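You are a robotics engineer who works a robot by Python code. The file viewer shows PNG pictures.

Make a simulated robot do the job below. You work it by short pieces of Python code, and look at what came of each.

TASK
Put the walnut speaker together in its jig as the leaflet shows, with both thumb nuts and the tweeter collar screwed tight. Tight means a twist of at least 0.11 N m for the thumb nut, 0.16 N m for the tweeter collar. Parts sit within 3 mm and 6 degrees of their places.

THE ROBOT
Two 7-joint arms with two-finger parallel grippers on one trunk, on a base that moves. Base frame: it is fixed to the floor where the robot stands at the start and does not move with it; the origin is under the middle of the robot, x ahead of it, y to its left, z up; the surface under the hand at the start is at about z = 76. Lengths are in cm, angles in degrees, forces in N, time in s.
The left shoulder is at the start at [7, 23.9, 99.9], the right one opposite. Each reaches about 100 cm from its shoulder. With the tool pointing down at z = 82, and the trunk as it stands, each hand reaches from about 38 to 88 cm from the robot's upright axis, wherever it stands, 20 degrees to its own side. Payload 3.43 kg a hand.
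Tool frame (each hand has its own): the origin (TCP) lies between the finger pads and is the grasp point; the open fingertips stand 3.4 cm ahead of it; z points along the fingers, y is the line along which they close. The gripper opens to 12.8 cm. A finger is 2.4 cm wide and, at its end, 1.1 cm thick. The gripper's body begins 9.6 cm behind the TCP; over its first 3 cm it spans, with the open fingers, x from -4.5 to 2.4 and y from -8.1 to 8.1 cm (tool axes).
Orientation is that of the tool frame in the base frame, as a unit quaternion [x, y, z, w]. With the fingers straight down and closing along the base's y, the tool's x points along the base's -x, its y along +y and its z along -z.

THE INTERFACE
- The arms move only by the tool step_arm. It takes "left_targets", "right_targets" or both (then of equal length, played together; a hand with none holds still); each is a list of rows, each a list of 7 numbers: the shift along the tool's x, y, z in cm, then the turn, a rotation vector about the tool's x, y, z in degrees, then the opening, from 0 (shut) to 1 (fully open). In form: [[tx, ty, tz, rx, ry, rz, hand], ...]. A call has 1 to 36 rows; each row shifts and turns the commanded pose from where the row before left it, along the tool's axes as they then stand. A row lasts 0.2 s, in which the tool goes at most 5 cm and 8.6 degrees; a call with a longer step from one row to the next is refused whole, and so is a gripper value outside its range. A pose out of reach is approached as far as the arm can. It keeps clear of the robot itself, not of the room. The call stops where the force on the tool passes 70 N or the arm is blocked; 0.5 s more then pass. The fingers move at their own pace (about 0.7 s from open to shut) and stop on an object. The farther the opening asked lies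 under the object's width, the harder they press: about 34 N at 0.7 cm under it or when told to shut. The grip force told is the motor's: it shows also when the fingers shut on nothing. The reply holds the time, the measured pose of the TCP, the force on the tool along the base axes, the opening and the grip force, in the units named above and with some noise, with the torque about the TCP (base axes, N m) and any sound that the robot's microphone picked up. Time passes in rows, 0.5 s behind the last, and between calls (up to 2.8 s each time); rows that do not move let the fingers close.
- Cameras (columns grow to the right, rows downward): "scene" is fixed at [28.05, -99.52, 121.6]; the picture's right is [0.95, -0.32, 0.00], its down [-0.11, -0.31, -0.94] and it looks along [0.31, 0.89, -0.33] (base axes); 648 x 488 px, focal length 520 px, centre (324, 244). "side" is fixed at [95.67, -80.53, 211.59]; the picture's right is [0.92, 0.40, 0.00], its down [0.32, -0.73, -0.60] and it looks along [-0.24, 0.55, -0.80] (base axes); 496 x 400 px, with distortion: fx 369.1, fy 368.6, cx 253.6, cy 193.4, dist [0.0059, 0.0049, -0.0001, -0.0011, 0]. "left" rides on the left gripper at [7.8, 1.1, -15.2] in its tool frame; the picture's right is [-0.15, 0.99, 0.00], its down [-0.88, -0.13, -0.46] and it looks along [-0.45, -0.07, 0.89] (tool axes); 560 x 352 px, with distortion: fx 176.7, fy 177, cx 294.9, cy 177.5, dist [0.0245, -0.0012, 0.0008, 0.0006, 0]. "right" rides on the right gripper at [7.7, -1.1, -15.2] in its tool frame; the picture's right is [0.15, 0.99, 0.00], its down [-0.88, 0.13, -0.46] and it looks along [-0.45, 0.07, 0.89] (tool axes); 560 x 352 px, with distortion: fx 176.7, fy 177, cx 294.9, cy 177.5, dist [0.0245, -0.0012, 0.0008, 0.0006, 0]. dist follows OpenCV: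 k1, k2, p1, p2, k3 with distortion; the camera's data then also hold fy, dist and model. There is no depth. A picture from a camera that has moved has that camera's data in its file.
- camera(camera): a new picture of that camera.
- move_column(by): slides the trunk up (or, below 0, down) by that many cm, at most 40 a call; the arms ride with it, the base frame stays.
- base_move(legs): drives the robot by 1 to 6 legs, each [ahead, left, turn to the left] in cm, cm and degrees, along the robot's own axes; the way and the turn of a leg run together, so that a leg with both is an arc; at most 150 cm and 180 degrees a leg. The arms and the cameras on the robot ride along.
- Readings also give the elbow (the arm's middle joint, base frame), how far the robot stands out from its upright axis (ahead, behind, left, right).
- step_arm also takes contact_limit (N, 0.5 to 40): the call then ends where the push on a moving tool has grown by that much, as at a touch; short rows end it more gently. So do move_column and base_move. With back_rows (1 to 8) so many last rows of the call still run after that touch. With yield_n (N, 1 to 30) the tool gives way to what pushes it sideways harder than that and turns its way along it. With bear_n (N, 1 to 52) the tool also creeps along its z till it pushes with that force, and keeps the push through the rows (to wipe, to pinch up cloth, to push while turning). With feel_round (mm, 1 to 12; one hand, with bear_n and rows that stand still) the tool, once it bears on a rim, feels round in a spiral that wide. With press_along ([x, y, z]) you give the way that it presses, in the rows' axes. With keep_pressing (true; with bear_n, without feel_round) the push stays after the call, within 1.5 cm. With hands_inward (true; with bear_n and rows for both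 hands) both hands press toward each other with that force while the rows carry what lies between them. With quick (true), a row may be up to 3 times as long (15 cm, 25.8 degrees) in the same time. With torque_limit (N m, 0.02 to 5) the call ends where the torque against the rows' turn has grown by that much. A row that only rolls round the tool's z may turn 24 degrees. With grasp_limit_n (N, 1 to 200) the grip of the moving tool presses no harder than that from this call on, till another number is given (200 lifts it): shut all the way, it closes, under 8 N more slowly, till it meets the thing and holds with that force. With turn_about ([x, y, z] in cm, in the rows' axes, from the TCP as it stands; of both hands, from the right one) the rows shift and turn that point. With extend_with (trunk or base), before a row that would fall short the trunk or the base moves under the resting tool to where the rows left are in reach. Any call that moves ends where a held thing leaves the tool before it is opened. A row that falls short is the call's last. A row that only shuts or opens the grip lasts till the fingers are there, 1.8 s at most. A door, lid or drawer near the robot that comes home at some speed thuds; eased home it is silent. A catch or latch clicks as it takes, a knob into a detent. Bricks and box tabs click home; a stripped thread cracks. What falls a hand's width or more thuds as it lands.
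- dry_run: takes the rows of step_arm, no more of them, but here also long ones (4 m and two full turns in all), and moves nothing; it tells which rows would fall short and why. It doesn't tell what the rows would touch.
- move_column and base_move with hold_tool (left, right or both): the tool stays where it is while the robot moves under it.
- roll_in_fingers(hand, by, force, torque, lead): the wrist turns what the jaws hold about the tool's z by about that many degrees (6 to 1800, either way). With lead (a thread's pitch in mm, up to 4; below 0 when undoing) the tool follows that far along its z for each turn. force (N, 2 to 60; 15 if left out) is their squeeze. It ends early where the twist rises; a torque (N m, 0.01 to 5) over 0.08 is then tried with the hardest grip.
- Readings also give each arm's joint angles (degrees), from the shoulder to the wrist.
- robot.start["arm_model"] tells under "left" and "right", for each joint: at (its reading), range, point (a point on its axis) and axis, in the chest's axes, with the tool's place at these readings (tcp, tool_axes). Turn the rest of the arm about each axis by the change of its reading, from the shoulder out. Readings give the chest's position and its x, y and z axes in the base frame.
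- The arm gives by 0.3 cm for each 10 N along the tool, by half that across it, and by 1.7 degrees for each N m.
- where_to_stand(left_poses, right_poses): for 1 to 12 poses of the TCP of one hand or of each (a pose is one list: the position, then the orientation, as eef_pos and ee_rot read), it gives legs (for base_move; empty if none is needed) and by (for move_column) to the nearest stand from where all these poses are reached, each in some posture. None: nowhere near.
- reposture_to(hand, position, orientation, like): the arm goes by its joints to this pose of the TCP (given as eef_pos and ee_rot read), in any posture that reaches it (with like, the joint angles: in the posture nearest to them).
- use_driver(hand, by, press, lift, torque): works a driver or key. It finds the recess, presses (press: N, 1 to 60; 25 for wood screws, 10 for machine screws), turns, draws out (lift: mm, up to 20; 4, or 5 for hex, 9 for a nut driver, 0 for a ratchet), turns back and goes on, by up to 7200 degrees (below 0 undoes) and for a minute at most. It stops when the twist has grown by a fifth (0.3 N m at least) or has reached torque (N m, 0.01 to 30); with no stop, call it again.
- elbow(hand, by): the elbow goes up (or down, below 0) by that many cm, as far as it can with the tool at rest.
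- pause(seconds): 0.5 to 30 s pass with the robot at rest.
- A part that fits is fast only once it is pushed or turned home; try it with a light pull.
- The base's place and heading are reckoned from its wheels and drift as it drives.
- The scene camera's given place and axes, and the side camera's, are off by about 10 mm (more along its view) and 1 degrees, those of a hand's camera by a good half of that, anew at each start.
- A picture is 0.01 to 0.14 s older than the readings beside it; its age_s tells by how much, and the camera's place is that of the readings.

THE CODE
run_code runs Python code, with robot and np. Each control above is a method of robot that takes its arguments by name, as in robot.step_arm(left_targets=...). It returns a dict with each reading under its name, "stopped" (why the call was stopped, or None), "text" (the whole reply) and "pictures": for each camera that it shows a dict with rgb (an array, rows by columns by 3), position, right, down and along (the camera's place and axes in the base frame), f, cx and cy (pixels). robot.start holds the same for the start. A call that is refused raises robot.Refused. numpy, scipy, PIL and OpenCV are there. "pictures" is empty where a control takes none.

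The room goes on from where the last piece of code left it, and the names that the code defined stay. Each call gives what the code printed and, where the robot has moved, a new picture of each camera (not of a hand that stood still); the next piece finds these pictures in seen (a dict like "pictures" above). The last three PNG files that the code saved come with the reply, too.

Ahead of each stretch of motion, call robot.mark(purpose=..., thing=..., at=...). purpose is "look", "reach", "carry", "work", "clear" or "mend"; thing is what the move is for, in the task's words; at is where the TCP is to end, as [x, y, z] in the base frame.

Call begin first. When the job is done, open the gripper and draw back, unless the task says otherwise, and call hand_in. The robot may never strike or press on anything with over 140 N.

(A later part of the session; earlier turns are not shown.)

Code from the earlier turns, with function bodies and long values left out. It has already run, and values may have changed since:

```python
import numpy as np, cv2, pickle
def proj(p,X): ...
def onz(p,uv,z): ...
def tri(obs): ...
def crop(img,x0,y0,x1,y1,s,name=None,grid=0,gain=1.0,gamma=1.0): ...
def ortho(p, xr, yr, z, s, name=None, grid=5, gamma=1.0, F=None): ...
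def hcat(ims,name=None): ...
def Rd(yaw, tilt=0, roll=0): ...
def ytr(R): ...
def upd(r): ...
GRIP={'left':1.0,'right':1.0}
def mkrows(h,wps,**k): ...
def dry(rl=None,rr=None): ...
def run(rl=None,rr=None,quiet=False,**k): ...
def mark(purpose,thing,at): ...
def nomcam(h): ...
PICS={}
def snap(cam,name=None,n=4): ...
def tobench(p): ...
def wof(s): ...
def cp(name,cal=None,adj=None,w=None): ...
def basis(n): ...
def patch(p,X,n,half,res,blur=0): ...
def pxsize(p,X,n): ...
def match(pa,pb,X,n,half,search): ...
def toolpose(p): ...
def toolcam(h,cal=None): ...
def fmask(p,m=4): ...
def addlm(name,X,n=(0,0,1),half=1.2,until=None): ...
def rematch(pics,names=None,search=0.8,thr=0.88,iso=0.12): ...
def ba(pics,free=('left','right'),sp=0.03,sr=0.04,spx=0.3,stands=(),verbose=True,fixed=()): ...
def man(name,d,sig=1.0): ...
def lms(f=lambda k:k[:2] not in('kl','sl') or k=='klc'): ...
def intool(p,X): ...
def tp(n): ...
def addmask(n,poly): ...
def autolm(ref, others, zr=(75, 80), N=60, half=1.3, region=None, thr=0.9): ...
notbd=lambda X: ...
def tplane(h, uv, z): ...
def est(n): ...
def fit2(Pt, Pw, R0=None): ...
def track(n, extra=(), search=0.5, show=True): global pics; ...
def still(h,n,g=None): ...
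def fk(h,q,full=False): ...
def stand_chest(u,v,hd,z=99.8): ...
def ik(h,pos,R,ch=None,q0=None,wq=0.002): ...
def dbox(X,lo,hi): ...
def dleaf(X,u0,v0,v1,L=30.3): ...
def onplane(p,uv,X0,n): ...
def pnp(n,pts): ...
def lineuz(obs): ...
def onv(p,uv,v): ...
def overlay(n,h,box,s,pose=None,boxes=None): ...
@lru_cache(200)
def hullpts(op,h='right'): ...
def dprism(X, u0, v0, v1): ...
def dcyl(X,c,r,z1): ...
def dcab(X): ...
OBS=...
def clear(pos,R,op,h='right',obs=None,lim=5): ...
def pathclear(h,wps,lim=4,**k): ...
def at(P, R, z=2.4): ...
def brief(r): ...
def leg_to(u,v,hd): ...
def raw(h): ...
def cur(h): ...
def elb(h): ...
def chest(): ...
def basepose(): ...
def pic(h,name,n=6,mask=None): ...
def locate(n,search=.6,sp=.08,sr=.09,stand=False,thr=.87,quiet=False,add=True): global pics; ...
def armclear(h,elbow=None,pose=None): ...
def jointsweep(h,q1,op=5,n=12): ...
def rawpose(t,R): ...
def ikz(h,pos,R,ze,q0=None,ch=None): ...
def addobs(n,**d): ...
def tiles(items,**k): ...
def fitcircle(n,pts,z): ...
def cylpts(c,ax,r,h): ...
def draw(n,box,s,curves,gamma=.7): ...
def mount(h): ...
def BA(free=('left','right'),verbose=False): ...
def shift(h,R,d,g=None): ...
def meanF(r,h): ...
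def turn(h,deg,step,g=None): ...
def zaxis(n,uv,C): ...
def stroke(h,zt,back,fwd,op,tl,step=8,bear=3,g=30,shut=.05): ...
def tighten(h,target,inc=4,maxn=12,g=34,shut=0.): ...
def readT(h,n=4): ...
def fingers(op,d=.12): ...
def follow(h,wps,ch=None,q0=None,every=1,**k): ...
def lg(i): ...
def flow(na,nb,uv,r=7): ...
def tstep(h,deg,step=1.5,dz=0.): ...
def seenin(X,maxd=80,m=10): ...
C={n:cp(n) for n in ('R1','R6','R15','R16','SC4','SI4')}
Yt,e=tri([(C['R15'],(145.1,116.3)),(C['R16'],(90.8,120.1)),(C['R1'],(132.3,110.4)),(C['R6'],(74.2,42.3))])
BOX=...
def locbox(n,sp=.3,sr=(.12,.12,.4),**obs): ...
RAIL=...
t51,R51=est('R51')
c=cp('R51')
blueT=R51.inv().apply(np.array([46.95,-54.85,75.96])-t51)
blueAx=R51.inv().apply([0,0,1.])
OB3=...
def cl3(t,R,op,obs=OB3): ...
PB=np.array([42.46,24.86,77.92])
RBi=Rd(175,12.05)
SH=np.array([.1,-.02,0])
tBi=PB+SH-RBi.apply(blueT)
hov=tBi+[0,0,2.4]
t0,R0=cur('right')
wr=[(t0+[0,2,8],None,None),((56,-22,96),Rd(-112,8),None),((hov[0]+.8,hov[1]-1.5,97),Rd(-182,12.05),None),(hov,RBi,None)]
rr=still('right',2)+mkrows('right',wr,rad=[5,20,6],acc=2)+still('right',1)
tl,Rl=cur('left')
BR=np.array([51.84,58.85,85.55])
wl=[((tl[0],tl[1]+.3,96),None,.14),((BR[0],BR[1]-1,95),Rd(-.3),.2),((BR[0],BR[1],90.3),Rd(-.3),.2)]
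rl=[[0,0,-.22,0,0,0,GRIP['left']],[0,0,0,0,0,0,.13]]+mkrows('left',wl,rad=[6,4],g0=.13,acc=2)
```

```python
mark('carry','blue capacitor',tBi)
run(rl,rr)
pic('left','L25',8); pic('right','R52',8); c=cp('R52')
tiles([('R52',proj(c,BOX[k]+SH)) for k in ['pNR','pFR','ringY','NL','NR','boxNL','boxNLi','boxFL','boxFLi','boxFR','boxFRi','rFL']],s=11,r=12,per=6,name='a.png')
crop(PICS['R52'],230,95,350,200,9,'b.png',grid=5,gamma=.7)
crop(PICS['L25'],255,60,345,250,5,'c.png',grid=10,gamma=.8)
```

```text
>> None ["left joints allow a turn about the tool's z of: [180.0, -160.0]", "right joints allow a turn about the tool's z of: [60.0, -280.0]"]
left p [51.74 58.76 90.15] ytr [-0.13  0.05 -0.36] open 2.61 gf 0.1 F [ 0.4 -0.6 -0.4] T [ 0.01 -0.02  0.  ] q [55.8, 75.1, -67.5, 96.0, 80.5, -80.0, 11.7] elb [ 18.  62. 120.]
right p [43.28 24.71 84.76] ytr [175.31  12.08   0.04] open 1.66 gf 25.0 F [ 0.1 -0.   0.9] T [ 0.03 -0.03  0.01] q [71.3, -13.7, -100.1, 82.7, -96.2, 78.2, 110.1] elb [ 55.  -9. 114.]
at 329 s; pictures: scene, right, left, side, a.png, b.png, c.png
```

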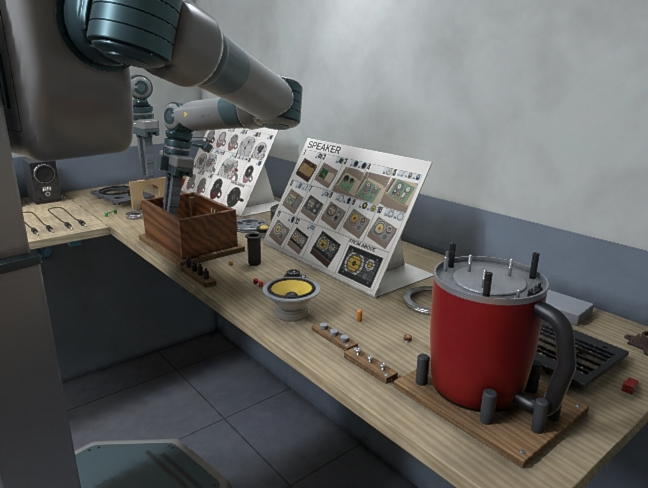

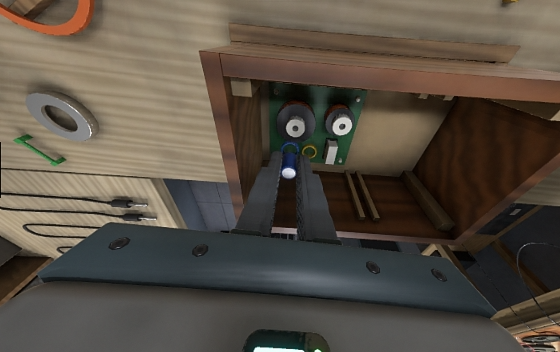

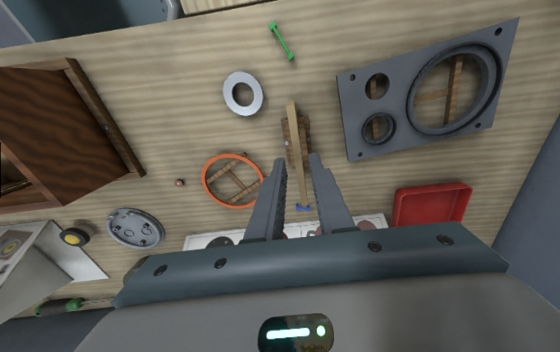

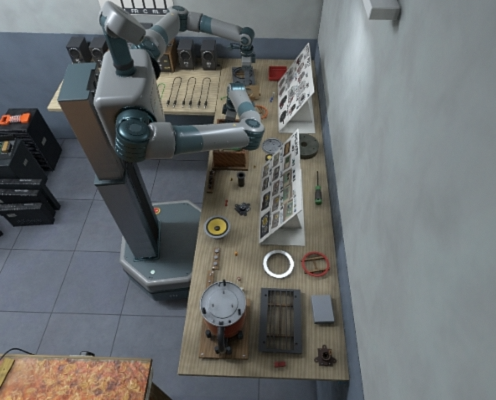

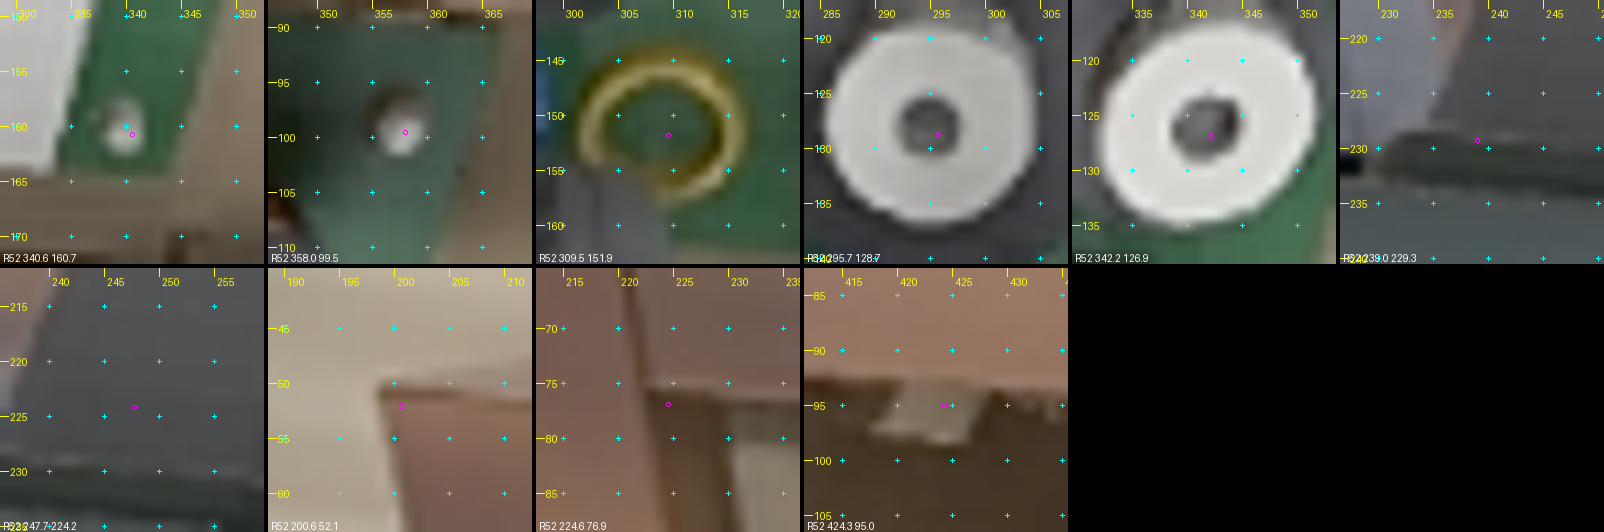

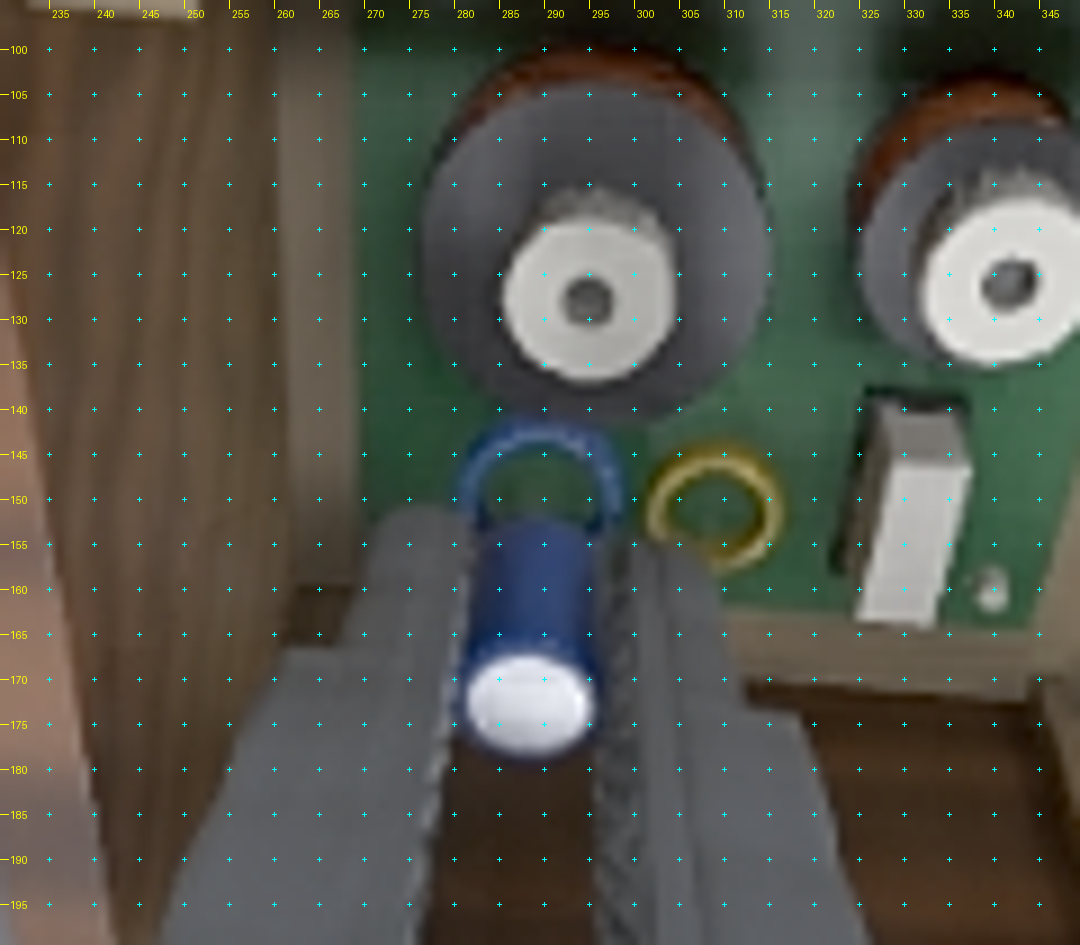

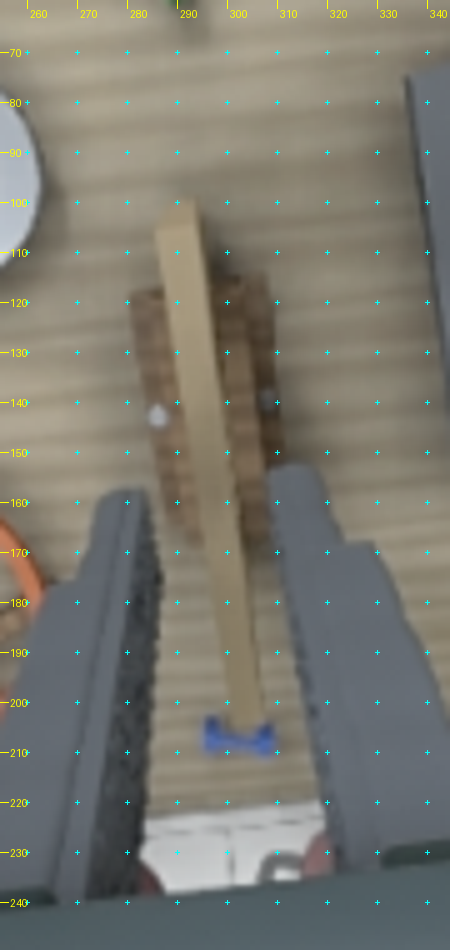

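```python
t,R=locbox('R52',pNR=(339.9,160.3),pFR=(357.6,99.3),ringY=(308.9,151.4),NL=(295,128),NR=(341.6,126.1),boxFL=(198.3,50.6),boxFLi=(222.6,75.5))
print('blue ring seen',fitcircle('R52',[(281.3,150),(284,144.8),(290,142.7),(295.5,145),(297.8,150.5)],78.5))
B=t+R.apply(blueT); d=np.r_[PB[:2]-B[:2],78.95-B[2]]; print(B,d)
tl,Rl=locate('L25',sp=.12); c=cp('L25')
print('brace ends',onz(c,[(290.1,104.8),(303.6,204.3)],85.55).round(2))
tg=np.array([BR[0],BR[1],86.45]); dl=tg-tl; print(dl)
dR=(Rl.inv()*Rd(-.32)).as_rotvec(degrees=True); print(dR)
```

```text
R52 adj [-0.15 -0.07 -0.02  0.02  0.03  0.02] res {'pNR': [0.1, 0.0], 'pFR': [-0.2, -0.4], 'ringY': [0.0, 0.1], 'NL': [-0.1, 0.2], 'NR': [-0.1, 0.2], 'boxFL': [0.1, -0.1], 'boxFLi': [0.0, 0.1]} tool [43.324 24.735 84.925] [175.29   12.278   0.054]
blue ring seen (array([42.37 , 24.868]), np.float64(1.0307062261384197))
[42.32  24.84  80.357] [ 0.14   0.02  -1.407]
L25 23 pts, med px 0.64 adj [-0.008  0.003  0.078  0.018  0.046  0.035] tool [51.67  58.759 90.168] [-0.246  0.096 -0.317] 
brace ends [[45.41 58.93 85.55]
 [58.2  58.72 85.55]]
[ 0.17   0.091 -3.718]
[-0.317  0.096  0.074]
at 329 s; pictures: none, as the robot has not moved
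```

```python
PB=np.array([42.44,24.86,77.92]); d=np.r_[PB[:2]-B[:2],78.95-B[2]]
rr=[shift('right',R,d*[1,1,.4]),shift('right',R,d*[0,0,.6])]+still('right',1)
tg=np.array([51.82,58.83,86.45]); dl=Rl.inv().apply(tg-tl); dR=(Rl.inv()*Rd(-.55)).as_rotvec(degrees=True)
rl=[[float(dl[0]),float(dl[1]),1.,*map(float,dR),.19],[0,0,float(dl[2]-1.8),0,0,0,.17],[0,0,.8,0,0,0,.15]]+still('left',1,.15)+[[0,0,0,0,0,0,0.]]+still('left',1,0.)
mark('reach','brace',tg)
run(rl,rr,grasp_limit_n=30)
pic('left','L26',8); pic('right','R53',8); c=cp('R53')
tiles([('R53',proj(c,BOX[k]+[.15,.07,0])) for k in ['pNR','pFR','ringY','NL','NR','boxFL','boxFLi']],s=11,r=12,per=4,name='a.png')
crop(PICS['R53'],260,125,330,190,12,'b.png',grid=5,gamma=.7)
```

```text
>> None ["left joints allow a turn about the tool's z of: [180.0, -160.0]", "right joints allow a turn about the tool's z of: [60.0, -280.0]"]
left p [51.93 58.89 86.52] ytr [-0.71 -0.11  0.02] open 0.76 gf 26.7 F [-0.3  0.3 -0.5] T [-0.01  0.   -0.02] q [53.0, 73.2, -68.4, 93.3, 78.7, -76.6, 10.7] elb [ 19.  61. 119.]
right p [43.68 24.83 83.5 ] ytr [175.31  12.08   0.04] open 1.66 gf 25.1 F [ 0.7  0.9 -0.8] T [0.   0.01 0.03] q [70.2, -13.8, -100.9, 81.3, -96.9, 77.4, 109.1] elb [ 55.  -9. 113.]
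at 331 s; pictures: scene, right, left, side, a.png, b.png
```

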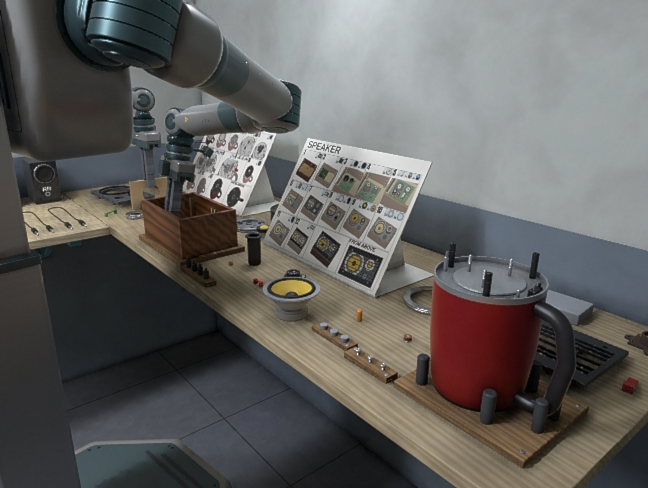

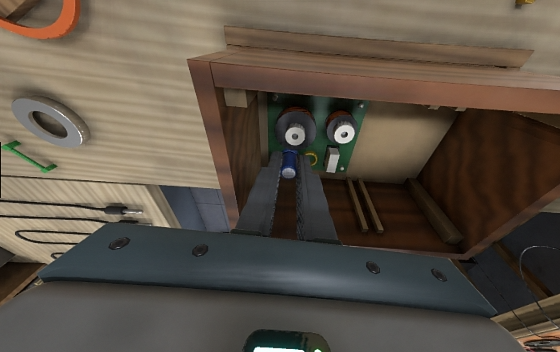

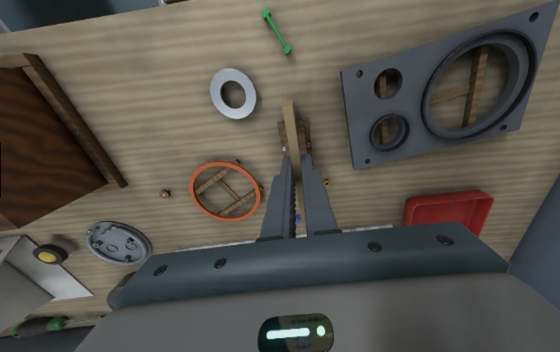

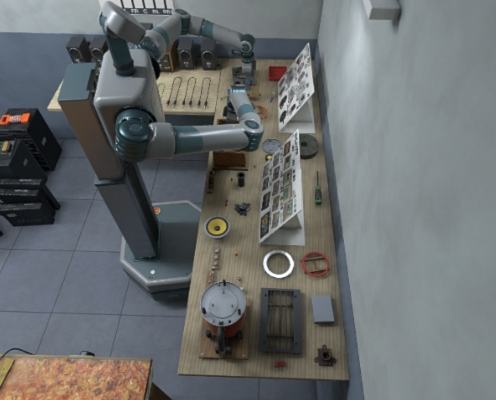

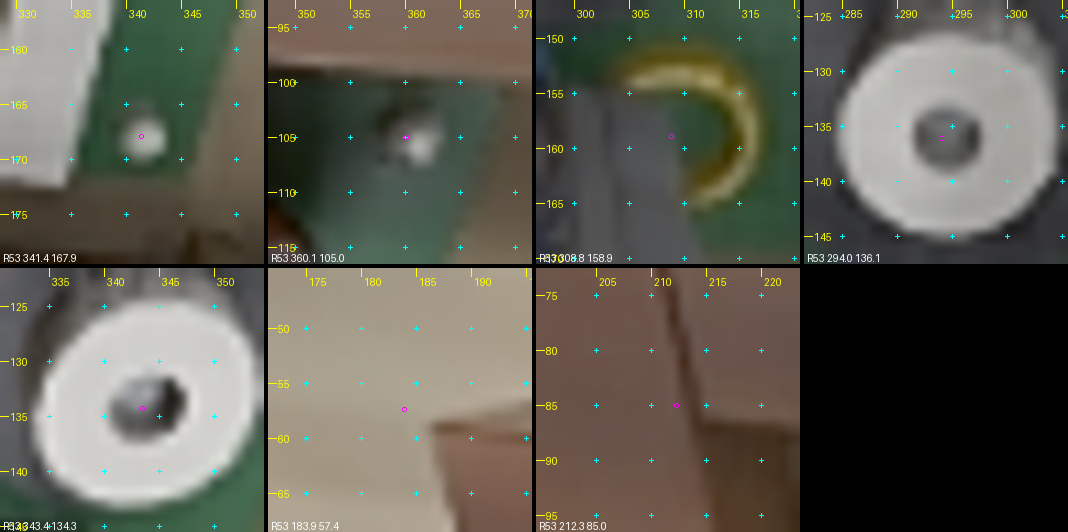

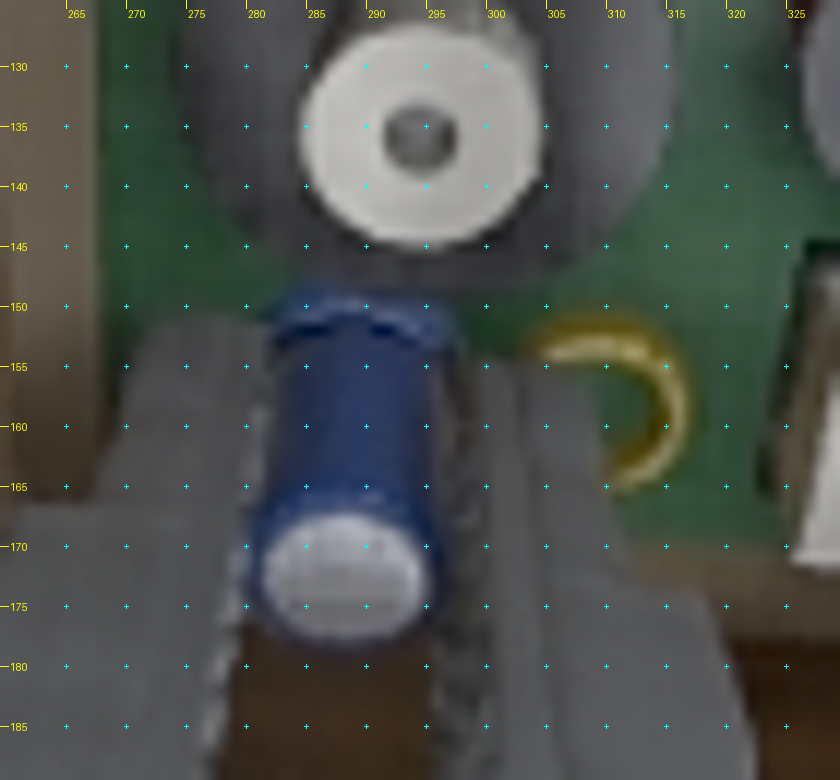

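```python
t,R=locbox('R53',pNR=(341.4,168.1),pFR=(360.9,105.3),NL=(294.4,136.1),NR=(343.9,134.3),boxFL=(186.1,58.7),boxFLi=(213.8,86.3))
B=t+R.apply(blueT); d=np.r_[PB[:2]-B[:2],-.1]; print(B,d)
mark('carry','blue capacitor',tBi)
n=6; dz=(B[2]-.1-77.92)/n
r=run(rr=[shift('right',R,d)]+still('right',1)+[shift('right',R,[0,0,-dz])]*n,contact_limit=4)
pic('right','R54',8); c=cp('R54')
tiles([('R54',proj(c,BOX[k]+[.15,.07,0])) for k in ['pNR','pFR','NL','NR','boxFL','boxFLi']],s=11,r=12,per=6,name='a.png')
crop(PICS['R54'],260,125,330,190,12,'b.png',grid=5,gamma=.7)
```

```text
R53 adj [-0.09 -0.02  0.03  0.01  0.06 -0.01] res {'pNR': [0.3, -0.2], 'pFR': [-0.4, 0.0], 'NL': [0.2, 0.3], 'NR': [-0.1, 0.2], 'boxFL': [-0.1, 0.0], 'boxFLi': [0.2, -0.2]} tool [43.525 24.759 83.518] [175.26   12.258   0.16 ]
[42.522 24.855 78.95 ] [-0.082  0.005 -0.1  ]
>> stopped in row 8 (right hand): the force on the tool changed by as much as was asked; the commanded pose now lies on the row's line, as far along as the tool got ["right joints allow a turn about the tool's z of: [60.0, -280.0]", "stopped in row 8 (right hand): the force on the tool changed by as much as was asked; the commanded pose now lies on the row's line, as far along as the tool got"]
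right p [43.41 24.81 82.86] ytr [175.3   12.21   0.14] open 1.66 gf 25.2 F [-0.9  1.  -0.2] T [0.01 0.1  0.02] q [69.7, -13.8, -101.2, 81.0, -97.2, 77.0, 109.0] elb [ 55.  -9. 112.]
at 333 s; pictures: scene, right, side, a.png, b.png
```

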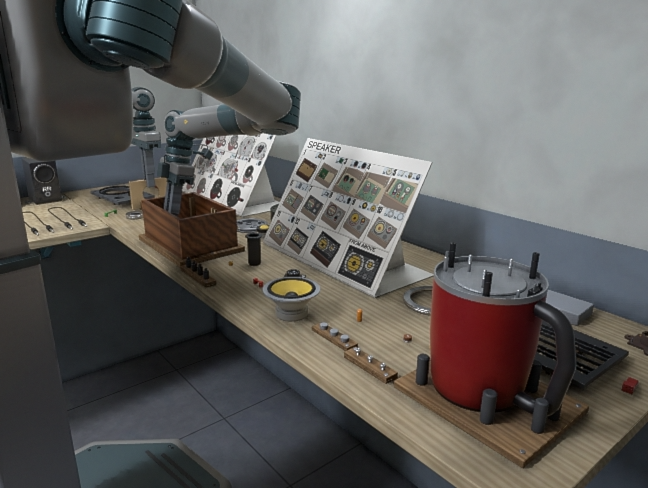

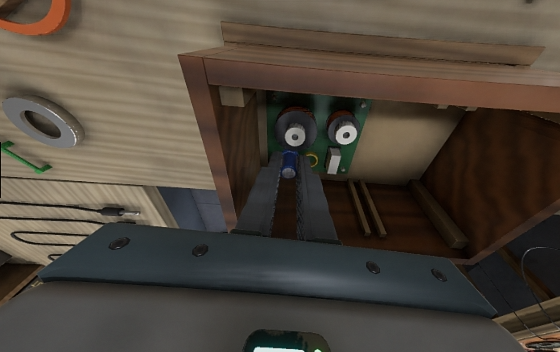

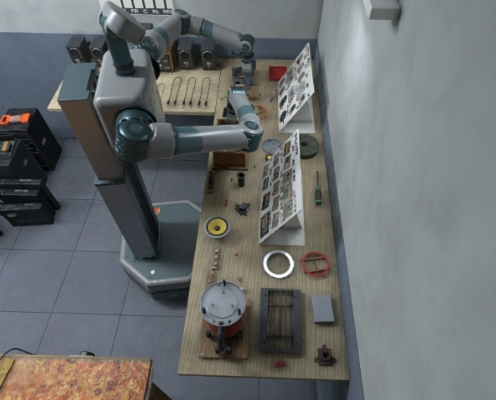

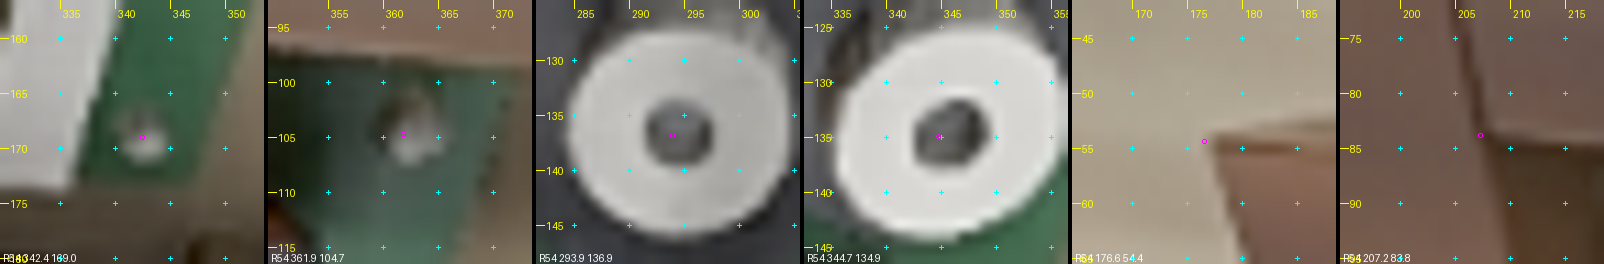

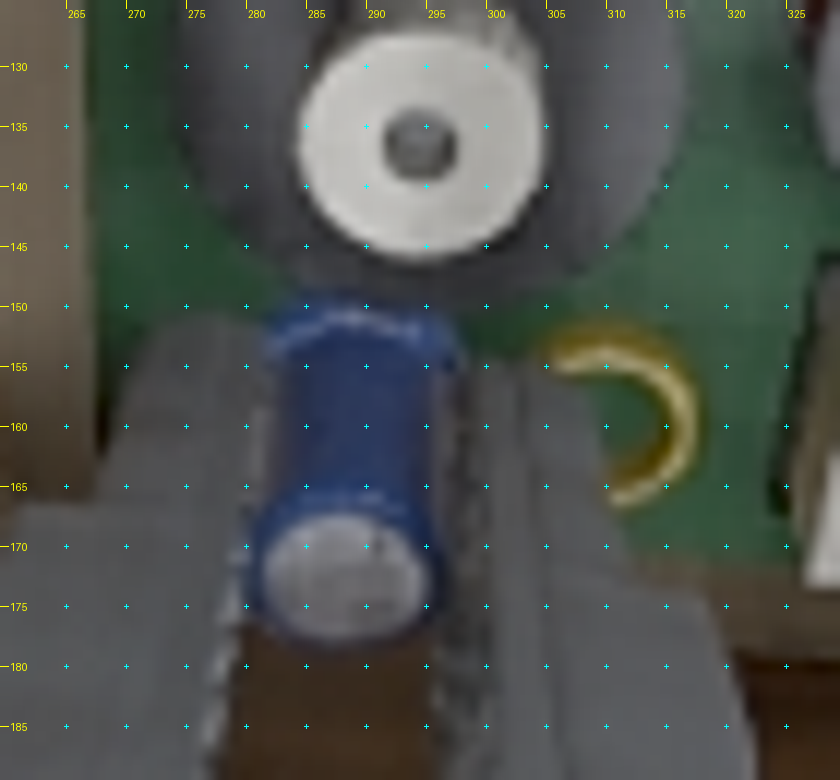

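```python
t,R=locbox('R54',pNR=(342.5,169.4),pFR=(362.8,105),NL=(294.5,136.7),NR=(345.9,134.7),boxFL=(176.6,54.3),boxFLi=(207.8,84.1))
B=t+R.apply(blueT); print(B)
hcat([ortho(cp(n),(40.8,44.2),(21,26.5),78.5,100,grid=.5,gamma=.6) for n in ('L21','L22','R52')],'a.png')
hcat([ortho(cp(n),(40.8,44.2),(21,26.5),78.5,100,grid=.5,gamma=.6) for n in ('R30','R41','R44')],'b.png')
```

```text
R54 adj [-0.16 -0.01 -0.08 -0.02  0.06  0.01] res {'pNR': [0.5, -0.1], 'pFR': [-0.1, -0.2], 'NL': [-0.0, 0.4], 'NR': [-0.4, 0.4], 'boxFL': [0.1, -0.0], 'boxFLi': [-0.1, -0.1]} tool [43.316 24.755 82.948] [175.182  12.284   0.147]
[42.311 24.854 78.38 ]
at 333 s; pictures: a.png, b.png
```

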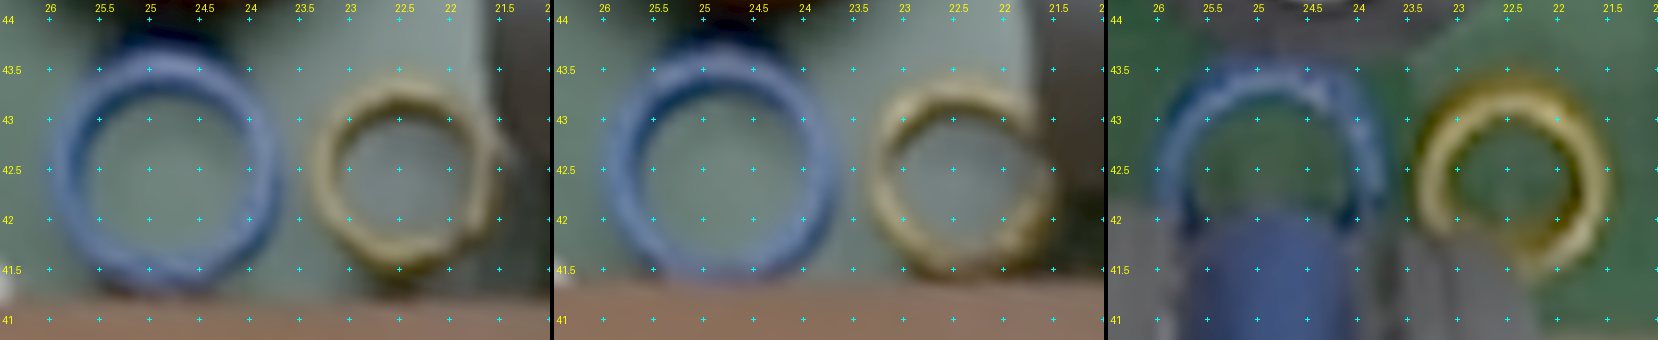

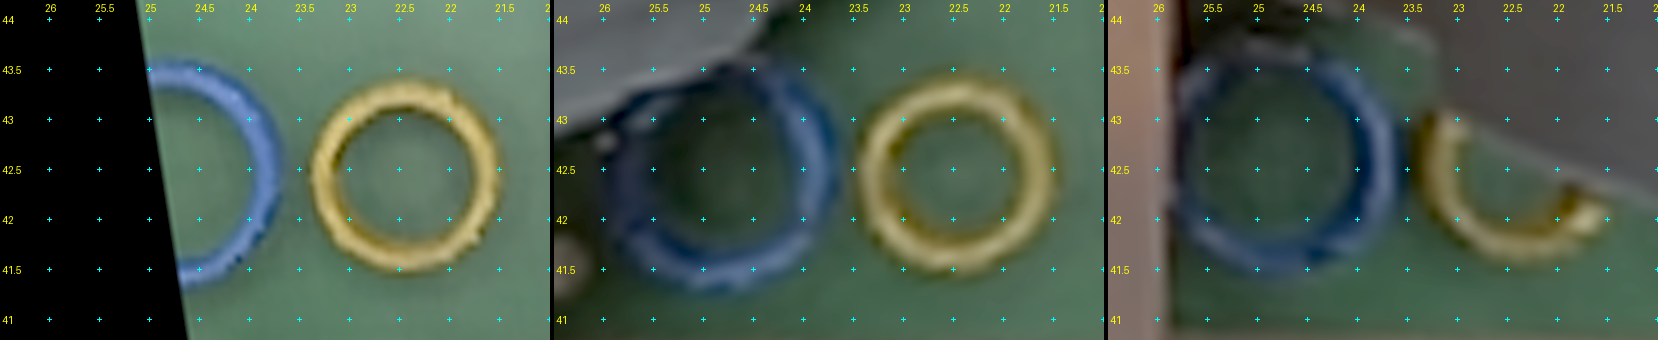

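```python
dn=[float(x) for x in R.inv().apply([0,0,-1.])]
mark('work','blue capacitor',tBi)
r=run(rr=[shift('right',R,[.08,0,.04])]+still('right',1),quiet=True)
r=run(rr=still('right',5),bear_n=7,press_along=dn)
pic('right','R55',8); c=cp('R55')
tiles([('R55',proj(c,BOX[k]+[.15,.02,0])) for k in ['pNR','pFR','NL','NR','boxFL','boxFLi']],s=11,r=12,per=6,name='a.png')
crop(PICS['R55'],260,125,330,190,12,'b.png',grid=5,gamma=.7)
```

```text
>> None ["right joints allow a turn about the tool's z of: [60.0, -280.0]"]
right p [43.63 24.71 82.9 ] ytr [175.3   12.1    0.15] open 1.66 gf 24.5 F [-0.3 -2.3  5.3] T [-0.08  0.02 -0.02] q [69.8, -13.9, -101.2, 80.6, -97.1, 77.2, 108.7] elb [ 55.  -9. 112.]
at 336 s; pictures: scene, side, a.png, b.png
```

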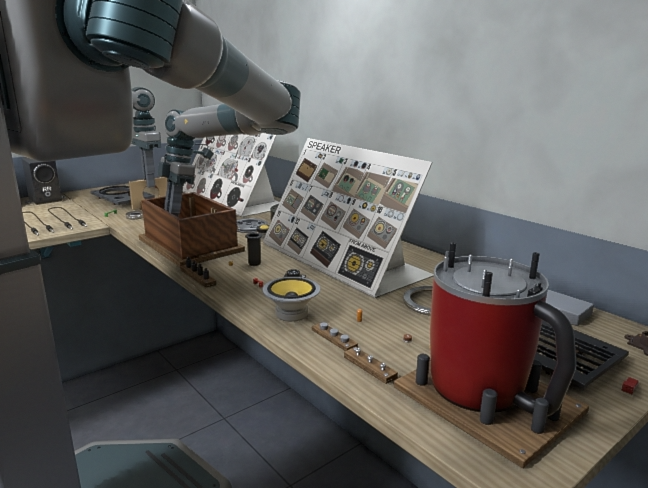

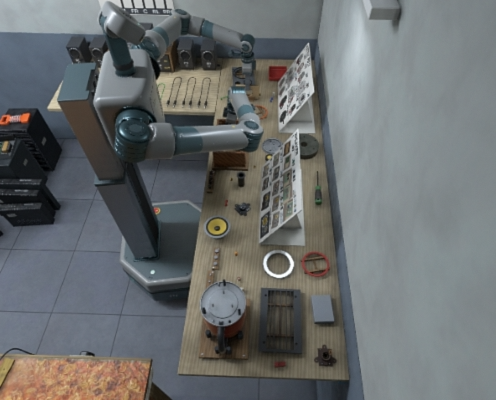

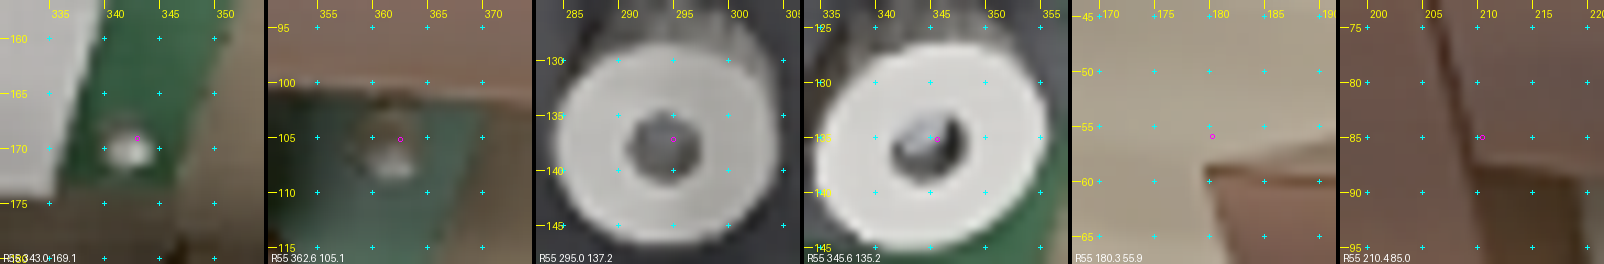

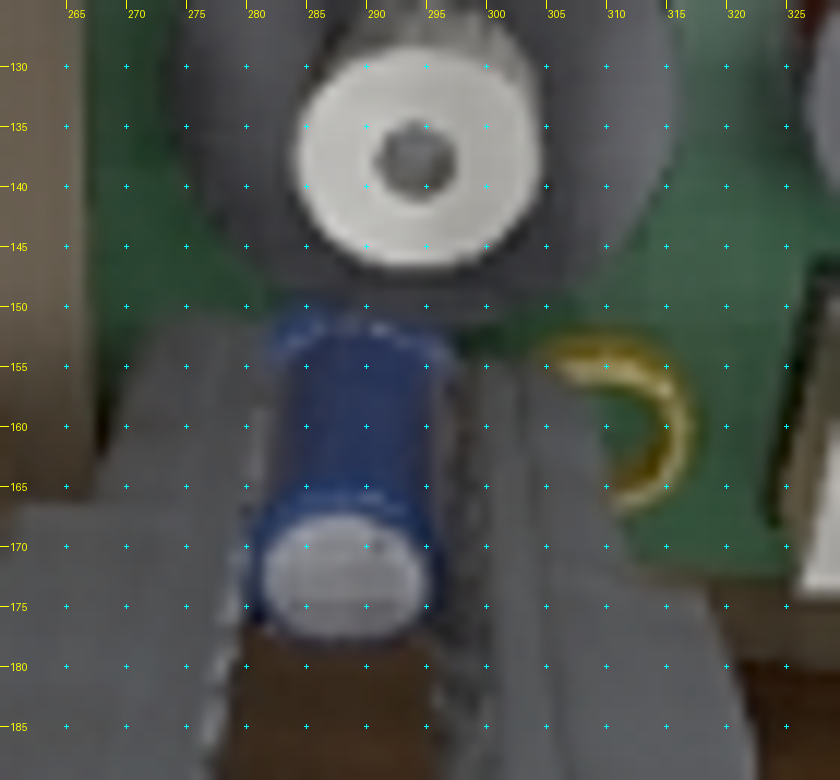

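```python
t,R=locbox('R55',pNR=(342.2,170.1),pFR=(361.9,106.9),NL=(294.1,137.9),NR=(344.9,136.0),boxFL=(179.4,58.3),boxFLi=(209.3,87.4))
B=t+R.apply(blueT); print(B)
r=run(rr=still('right',4),bear_n=9,press_along=dn,feel_round=2)
pic('right','R56',8); c=cp('R56')
tiles([('R56',proj(c,BOX[k]+[.15,.02,0])) for k in ['pNR','pFR','NL','NR','boxFL','boxFLi']],s=11,r=12,per=6,name='a.png')
crop(PICS['R56'],260,125,330,190,12,'b.png',grid=5,gamma=.7)
```

```text
R55 adj [-0.05 -0.07 -0.04  0.02  0.02  0.15] res {'pNR': [0.1, -0.1], 'pFR': [-0.1, -0.5], 'NL': [0.2, 0.3], 'NR': [-0.2, 0.4], 'boxFL': [-0.1, 0.1], 'boxFLi': [0.1, -0.2]} tool [43.475 24.735 83.022] [175.325  12.249   0.238]
[42.471 24.824 78.454]
>> stopped in row 4 (right hand): it sank and bears again, or is held from two sides; the commanded pose is now the measured one ["right joints allow a turn about the tool's z of: [60.0, -280.0]", 'the right tool went since the first touch: [-0.26, -0.03, -0.59]', 'heard: snap', 'stopped in row 4 (right hand): it sank and bears again, or is held from two sides; the commanded pose is now the measured one']
right p [43.33 24.77 82.3 ] ytr [175.17  11.87   0.2 ] open 1.66 gf 24.9 F [-0.2 -1.3  0. ] T [-0.01  0.    0.  ] q [69.4, -14.1, -101.7, 80.6, -97.7, 76.7, 109.0] elb [ 54.  -9. 112.]
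at 342 s; pictures: scene, right, side, a.png, b.png
```

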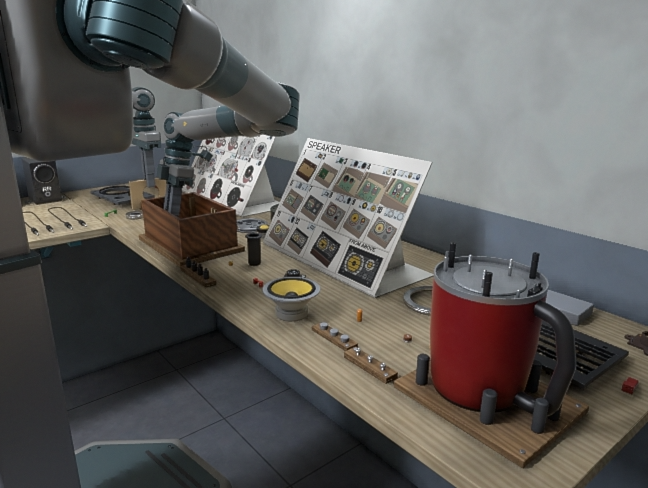

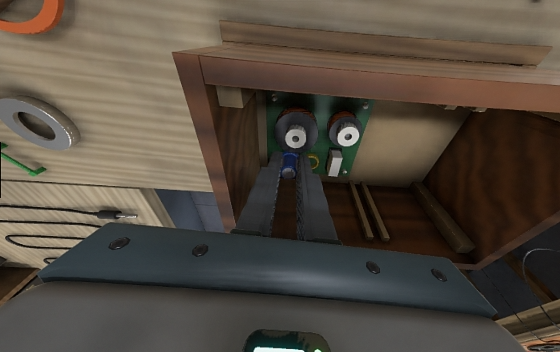

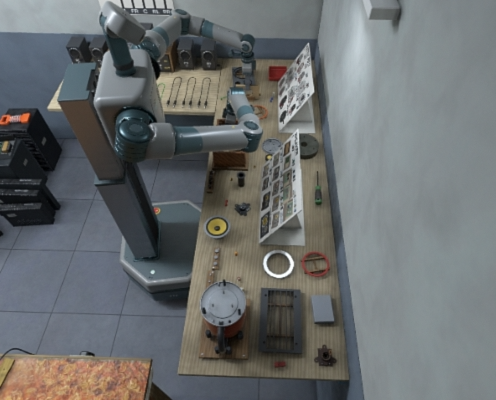

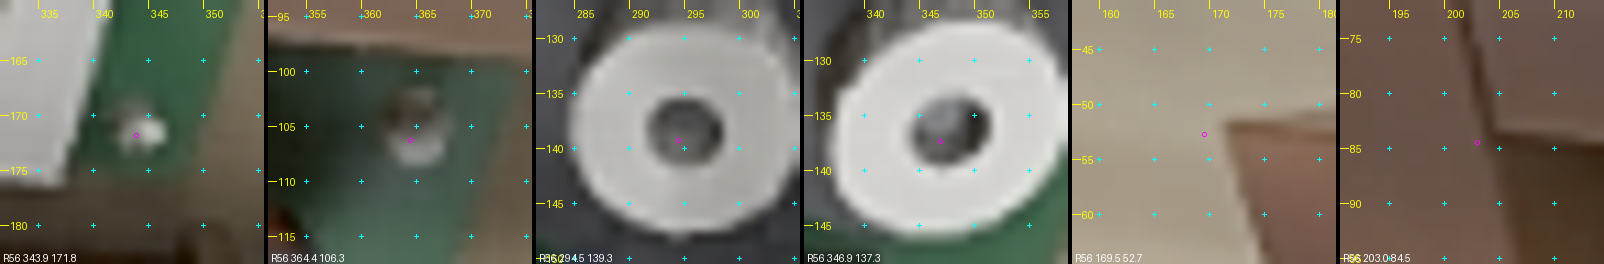

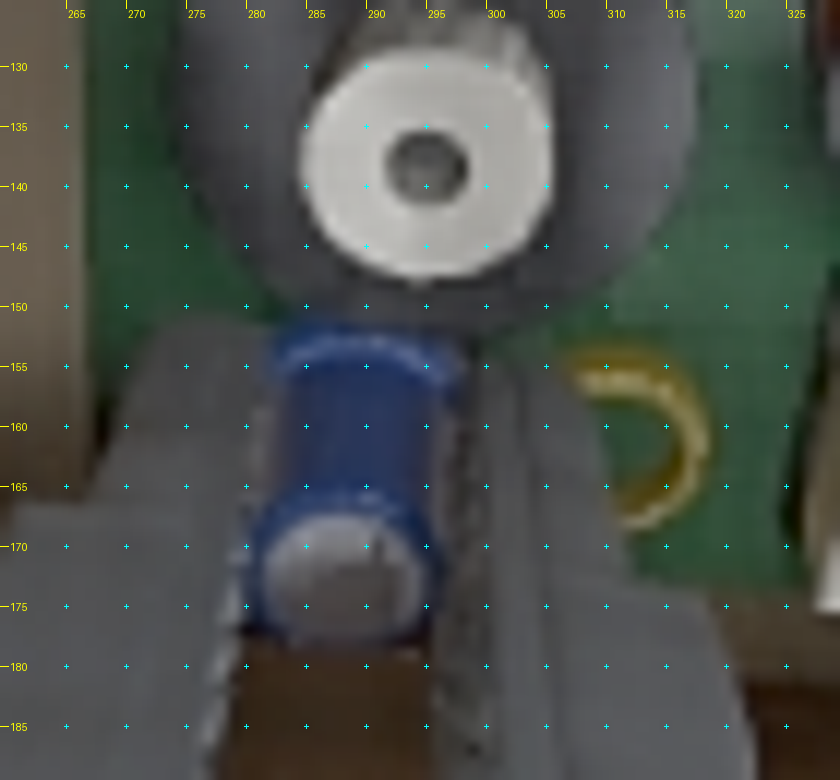

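```python
t,R=locbox('R56',pNR=(344.4,171.5),pFR=(365.1,106.4),NL=(295.1,138.5),NR=(347.9,136.5),boxFL=(171.2,51.6),boxFLi=(204.4,83.2))
print('seated bottom',t+R.apply(blueT))
tiles([(n,proj(cp(n),Yt)) for n in('R50','R51','R15','R16')],s=14,r=14,per=4,name='a.png',gamma=.8)
```

```text
R56 adj [-0.19  0.03  0.04  0.03 -0.    0.02] res {'pNR': [-0.0, -0.0], 'pFR': [0.0, -0.6], 'NL': [0.1, 0.3], 'NR': [-0.3, 0.3], 'boxFL': [0.0, -0.1], 'boxFLi': [0.1, 0.1]} tool [43.221 24.818 82.433] [175.307  11.999   0.193]
seated bottom [42.238 24.91  77.861]
at 342 s; pictures: a.png
```

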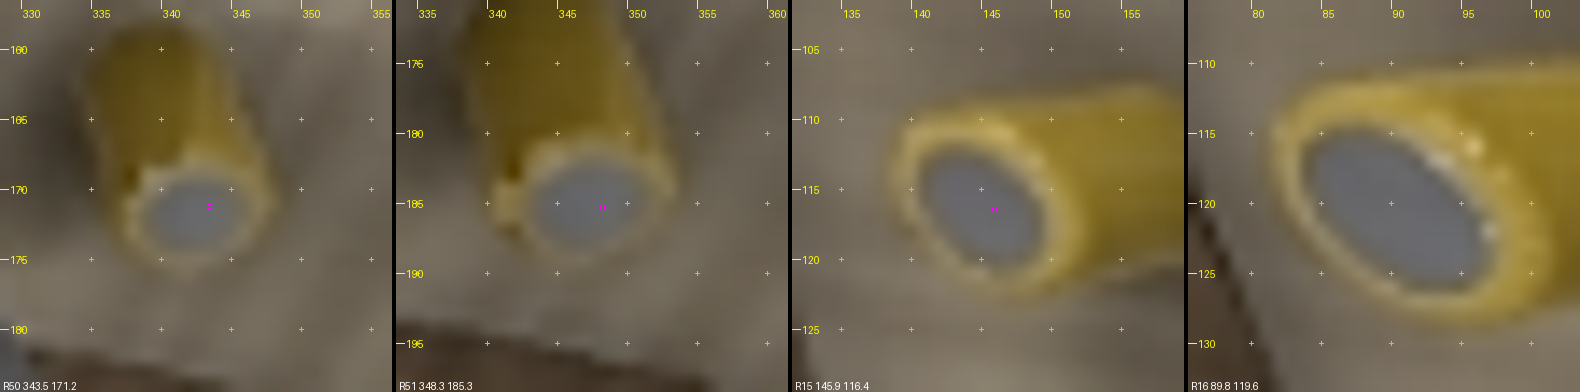

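```python
Yt,e=tri([(cp('R50'),(342.4,171.7)),(cp('R51'),(347.1,185.3)),(C['R15'],(145.1,116.3)),(C['R16'],(90.8,120.1)),(C['R6'],(74.2,42.3))]); print(Yt,e)
print('blue top seated',zaxis('R56',(288,172.3),(42.45,24.86)))
OB3['blue']=lambda X:dcyl(X,(42.45,24.86),.93,80.85)
print('lcoil',fitcircle('R52',[(276.3,122),(280,111),(288,105),(297,103.7),(308,108),(315.3,121),(312,133.5),(304,140),(296,141.5),(282,136)],79.92))
print('res top',onz(cp('R52'),[(328.3,145.7),(337.7,146.2),(333.5,164.3),(324.7,163.4)],79.85).round(2))
PY=np.array([42.44,22.45,77.9]); H=Yt[2]-75.96; print('H',H)
res=[]
for yaw in list(np.arange(-110,-69,5))+list(np.arange(70,111,5)):
  for tilt in(0,6,10):
    for dep in(.9,):
      for s in np.arange(-.7,.71,.1):
        R=Rd(yaw,tilt); tip=PY+[0,0,H-dep]+Rd(yaw).apply([s,0,0]); t=at(tip,R,3.4)
        o=cl3(t,R,1.75); o2=cl3(t,R,1.4); m=min(min(o.values()),min(o2.values())); res.append((m,yaw,tilt,round(s,1),{k:v for k,v in o.items() if v<.8}))
res.sort(key=lambda x:-x[0])
for x in res[:8]: print(x)
for x in [x for x in res if x[2]>0][:6]: print(x)
```

```text
[ 53.907 -55.304  78.206] [array([ 0.2, -0.1]), array([0.1, 0.2]), array([ 0.3, -0. ]), array([-0.6, -0.8]), array([0.1, 0.2])]
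blue top seated [42.451 24.889 80.77 ]
lcoil (array([46.386, 24.353]), np.float64(2.0361625765503777))
res top [[44.1  20.49 79.85]
 [44.12 19.43 79.85]
 [41.63 19.39 79.85]
 [41.67 20.48 79.85]]
H 2.2455808618567374
(0.22, np.int64(-70), 0, np.float64(-0.2), {'lcoil': 0.22, 'res': 0.22, 'sock': 0.7, 'blue': 0.33})
(0.22, np.int64(-70), 0, np.float64(-0.1), {'lcoil': 0.22, 'res': 0.32, 'sock': 0.7, 'blue': 0.23})
(0.22, np.int64(110), 0, np.float64(0.1), {'lcoil': 0.22, 'res': 0.32, 'sock': 0.7, 'blue': 0.23})
(0.22, np.int64(110), 0, np.float64(0.2), {'lcoil': 0.22, 'res': 0.22, 'sock': 0.7, 'blue': 0.33})
(0.22, np.int64(110), 6, np.float64(0.1), {'lcoil': 0.22, 'res': 0.23, 'sock': 0.57, 'blue': 0.24})
(0.19, np.int64(-90), 0, np.float64(-0.6), {'lcoil': 0.22, 'res': 0.19, 'sock': 0.7})
(0.19, np.int64(90), 0, np.float64(0.6), {'lcoil': 0.22, 'res': 0.19, 'sock': 0.7})
(0.17, np.int64(-90), 6, np.float64(-0.6), {'lcoil': 0.17, 'res': 0.2, 'sock': 0.57})
(0.22, np.int64(110), 6, np.float64(0.1), {'lcoil': 0.22, 'res': 0.23, 'sock': 0.57, 'blue': 0.24})
(0.17, np.int64(-90), 6, np.float64(-0.6), {'lcoil': 0.17, 'res': 0.2, 'sock': 0.57})
(0.17, np.int64(110), 10, np.float64(0.1), {'lcoil': 0.22, 'res': 0.17, 'sock': 0.49, 'blue': 0.25})
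(0.16, np.int64(-75), 6, np.float64(-0.3), {'lcoil': 0.16, 'res': 0.24, 'sock': 0.57, 'blue': 0.34})
(0.16, np.int64(-75), 6, np.float64(-0.2), {'lcoil': 0.16, 'res': 0.34, 'sock': 0.57, 'blue': 0.25})
(0.16, np.int64(-75), 10, np.float64(-0.3), {'walls': 0.7, 'lcoil': 0.16, 'res': 0.25, 'sock': 0.49, 'blue': 0.22})
at 342 s; pictures: none, as the robot has not moved
```

```python
RY=Rd(-108,5); sY=-.22
tip=np.array([Yt[0],Yt[1],Yt[2]-.95])+Rd(-108).apply([sY,0,0]); tY=at(tip,RY,3.4); print(tY,clear(tY,RY,2.8))
hov=tY-RY.apply([0,0,2.6])
t0,R0=cur('right')
wr=[(t0+[.5,-.3,13],None,.18),((56,-20,96),Rd(-125,6),.22),(hov+[.8,3,8],RY,.22),(hov,RY,.22)]
print(pathclear('right',wr,rad=[6,20,6],g0=.18)); follow('right',wr,rad=[6,20,6],every=6)
rr=[[0,0,0,0,0,0,.175]]+mkrows('right',wr,rad=[6,20,6],g0=.175,acc=2)+still('right',1,.22); dry(rr=rr)
mark('reach','yellow capacitor',tY)
run(rr=rr)
pic('right','R57',8); crop(PICS['R57'],255,125,325,195,12,'b.png',grid=5,gamma=.7)
```

```text
[ 53.931 -55.231  80.643] {'table': (1.2, 'finger'), 'kettle': (2.0, 'bump')}
{'table': (3.4, 'finger', [43.0, 25.0, 83.0]), 'cab': (0.8, 'finger', [43.0, 25.0, 83.0]), 'kettle': (2.3, 'bump', [54.0, -55.0, 83.0])}
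0 [43. 25. 84.] [  70.  -14. -101.   81.  -97.   78.  109.] e0.0 [ 55.  -8. 113.] {}
6 [48. 10. 96.] [ 82.   5. -94. 108. -90.  86.  96.] e0.0 [ 61. -22. 121.] {}
12 [ 54. -14.  96.] [ 85.  37. -98. 127. -95.  88.  51.] e0.0 [ 57. -45. 123.] {}
18 [ 55. -38.  93.] [  85.   73. -103.  129. -102.   83.    1.] e0.0 [ 40. -64. 125.] {}
24 [ 54. -55.  83.] [  77.   86. -111.  112. -108.   64.  -32.] e0.0 [ 30. -68. 125.] {}
28 rows: every row is in reach
>> None ["right joints allow a turn about the tool's z of: [200.0, -140.0]"]
right p [ 53.93 -54.78  83.06] ytr [-108.31    4.94   -0.23] open 2.86 gf 0.1 F [ 0.2 -0.3  0.1] T [ 0.03 -0.01  0.  ] q [69.7, 85.9, -103.7, 112.2, -108.7, 63.6, -31.5] elb [ 30. -69. 124.]
at 349 s; pictures: scene, right, side, b.png
```

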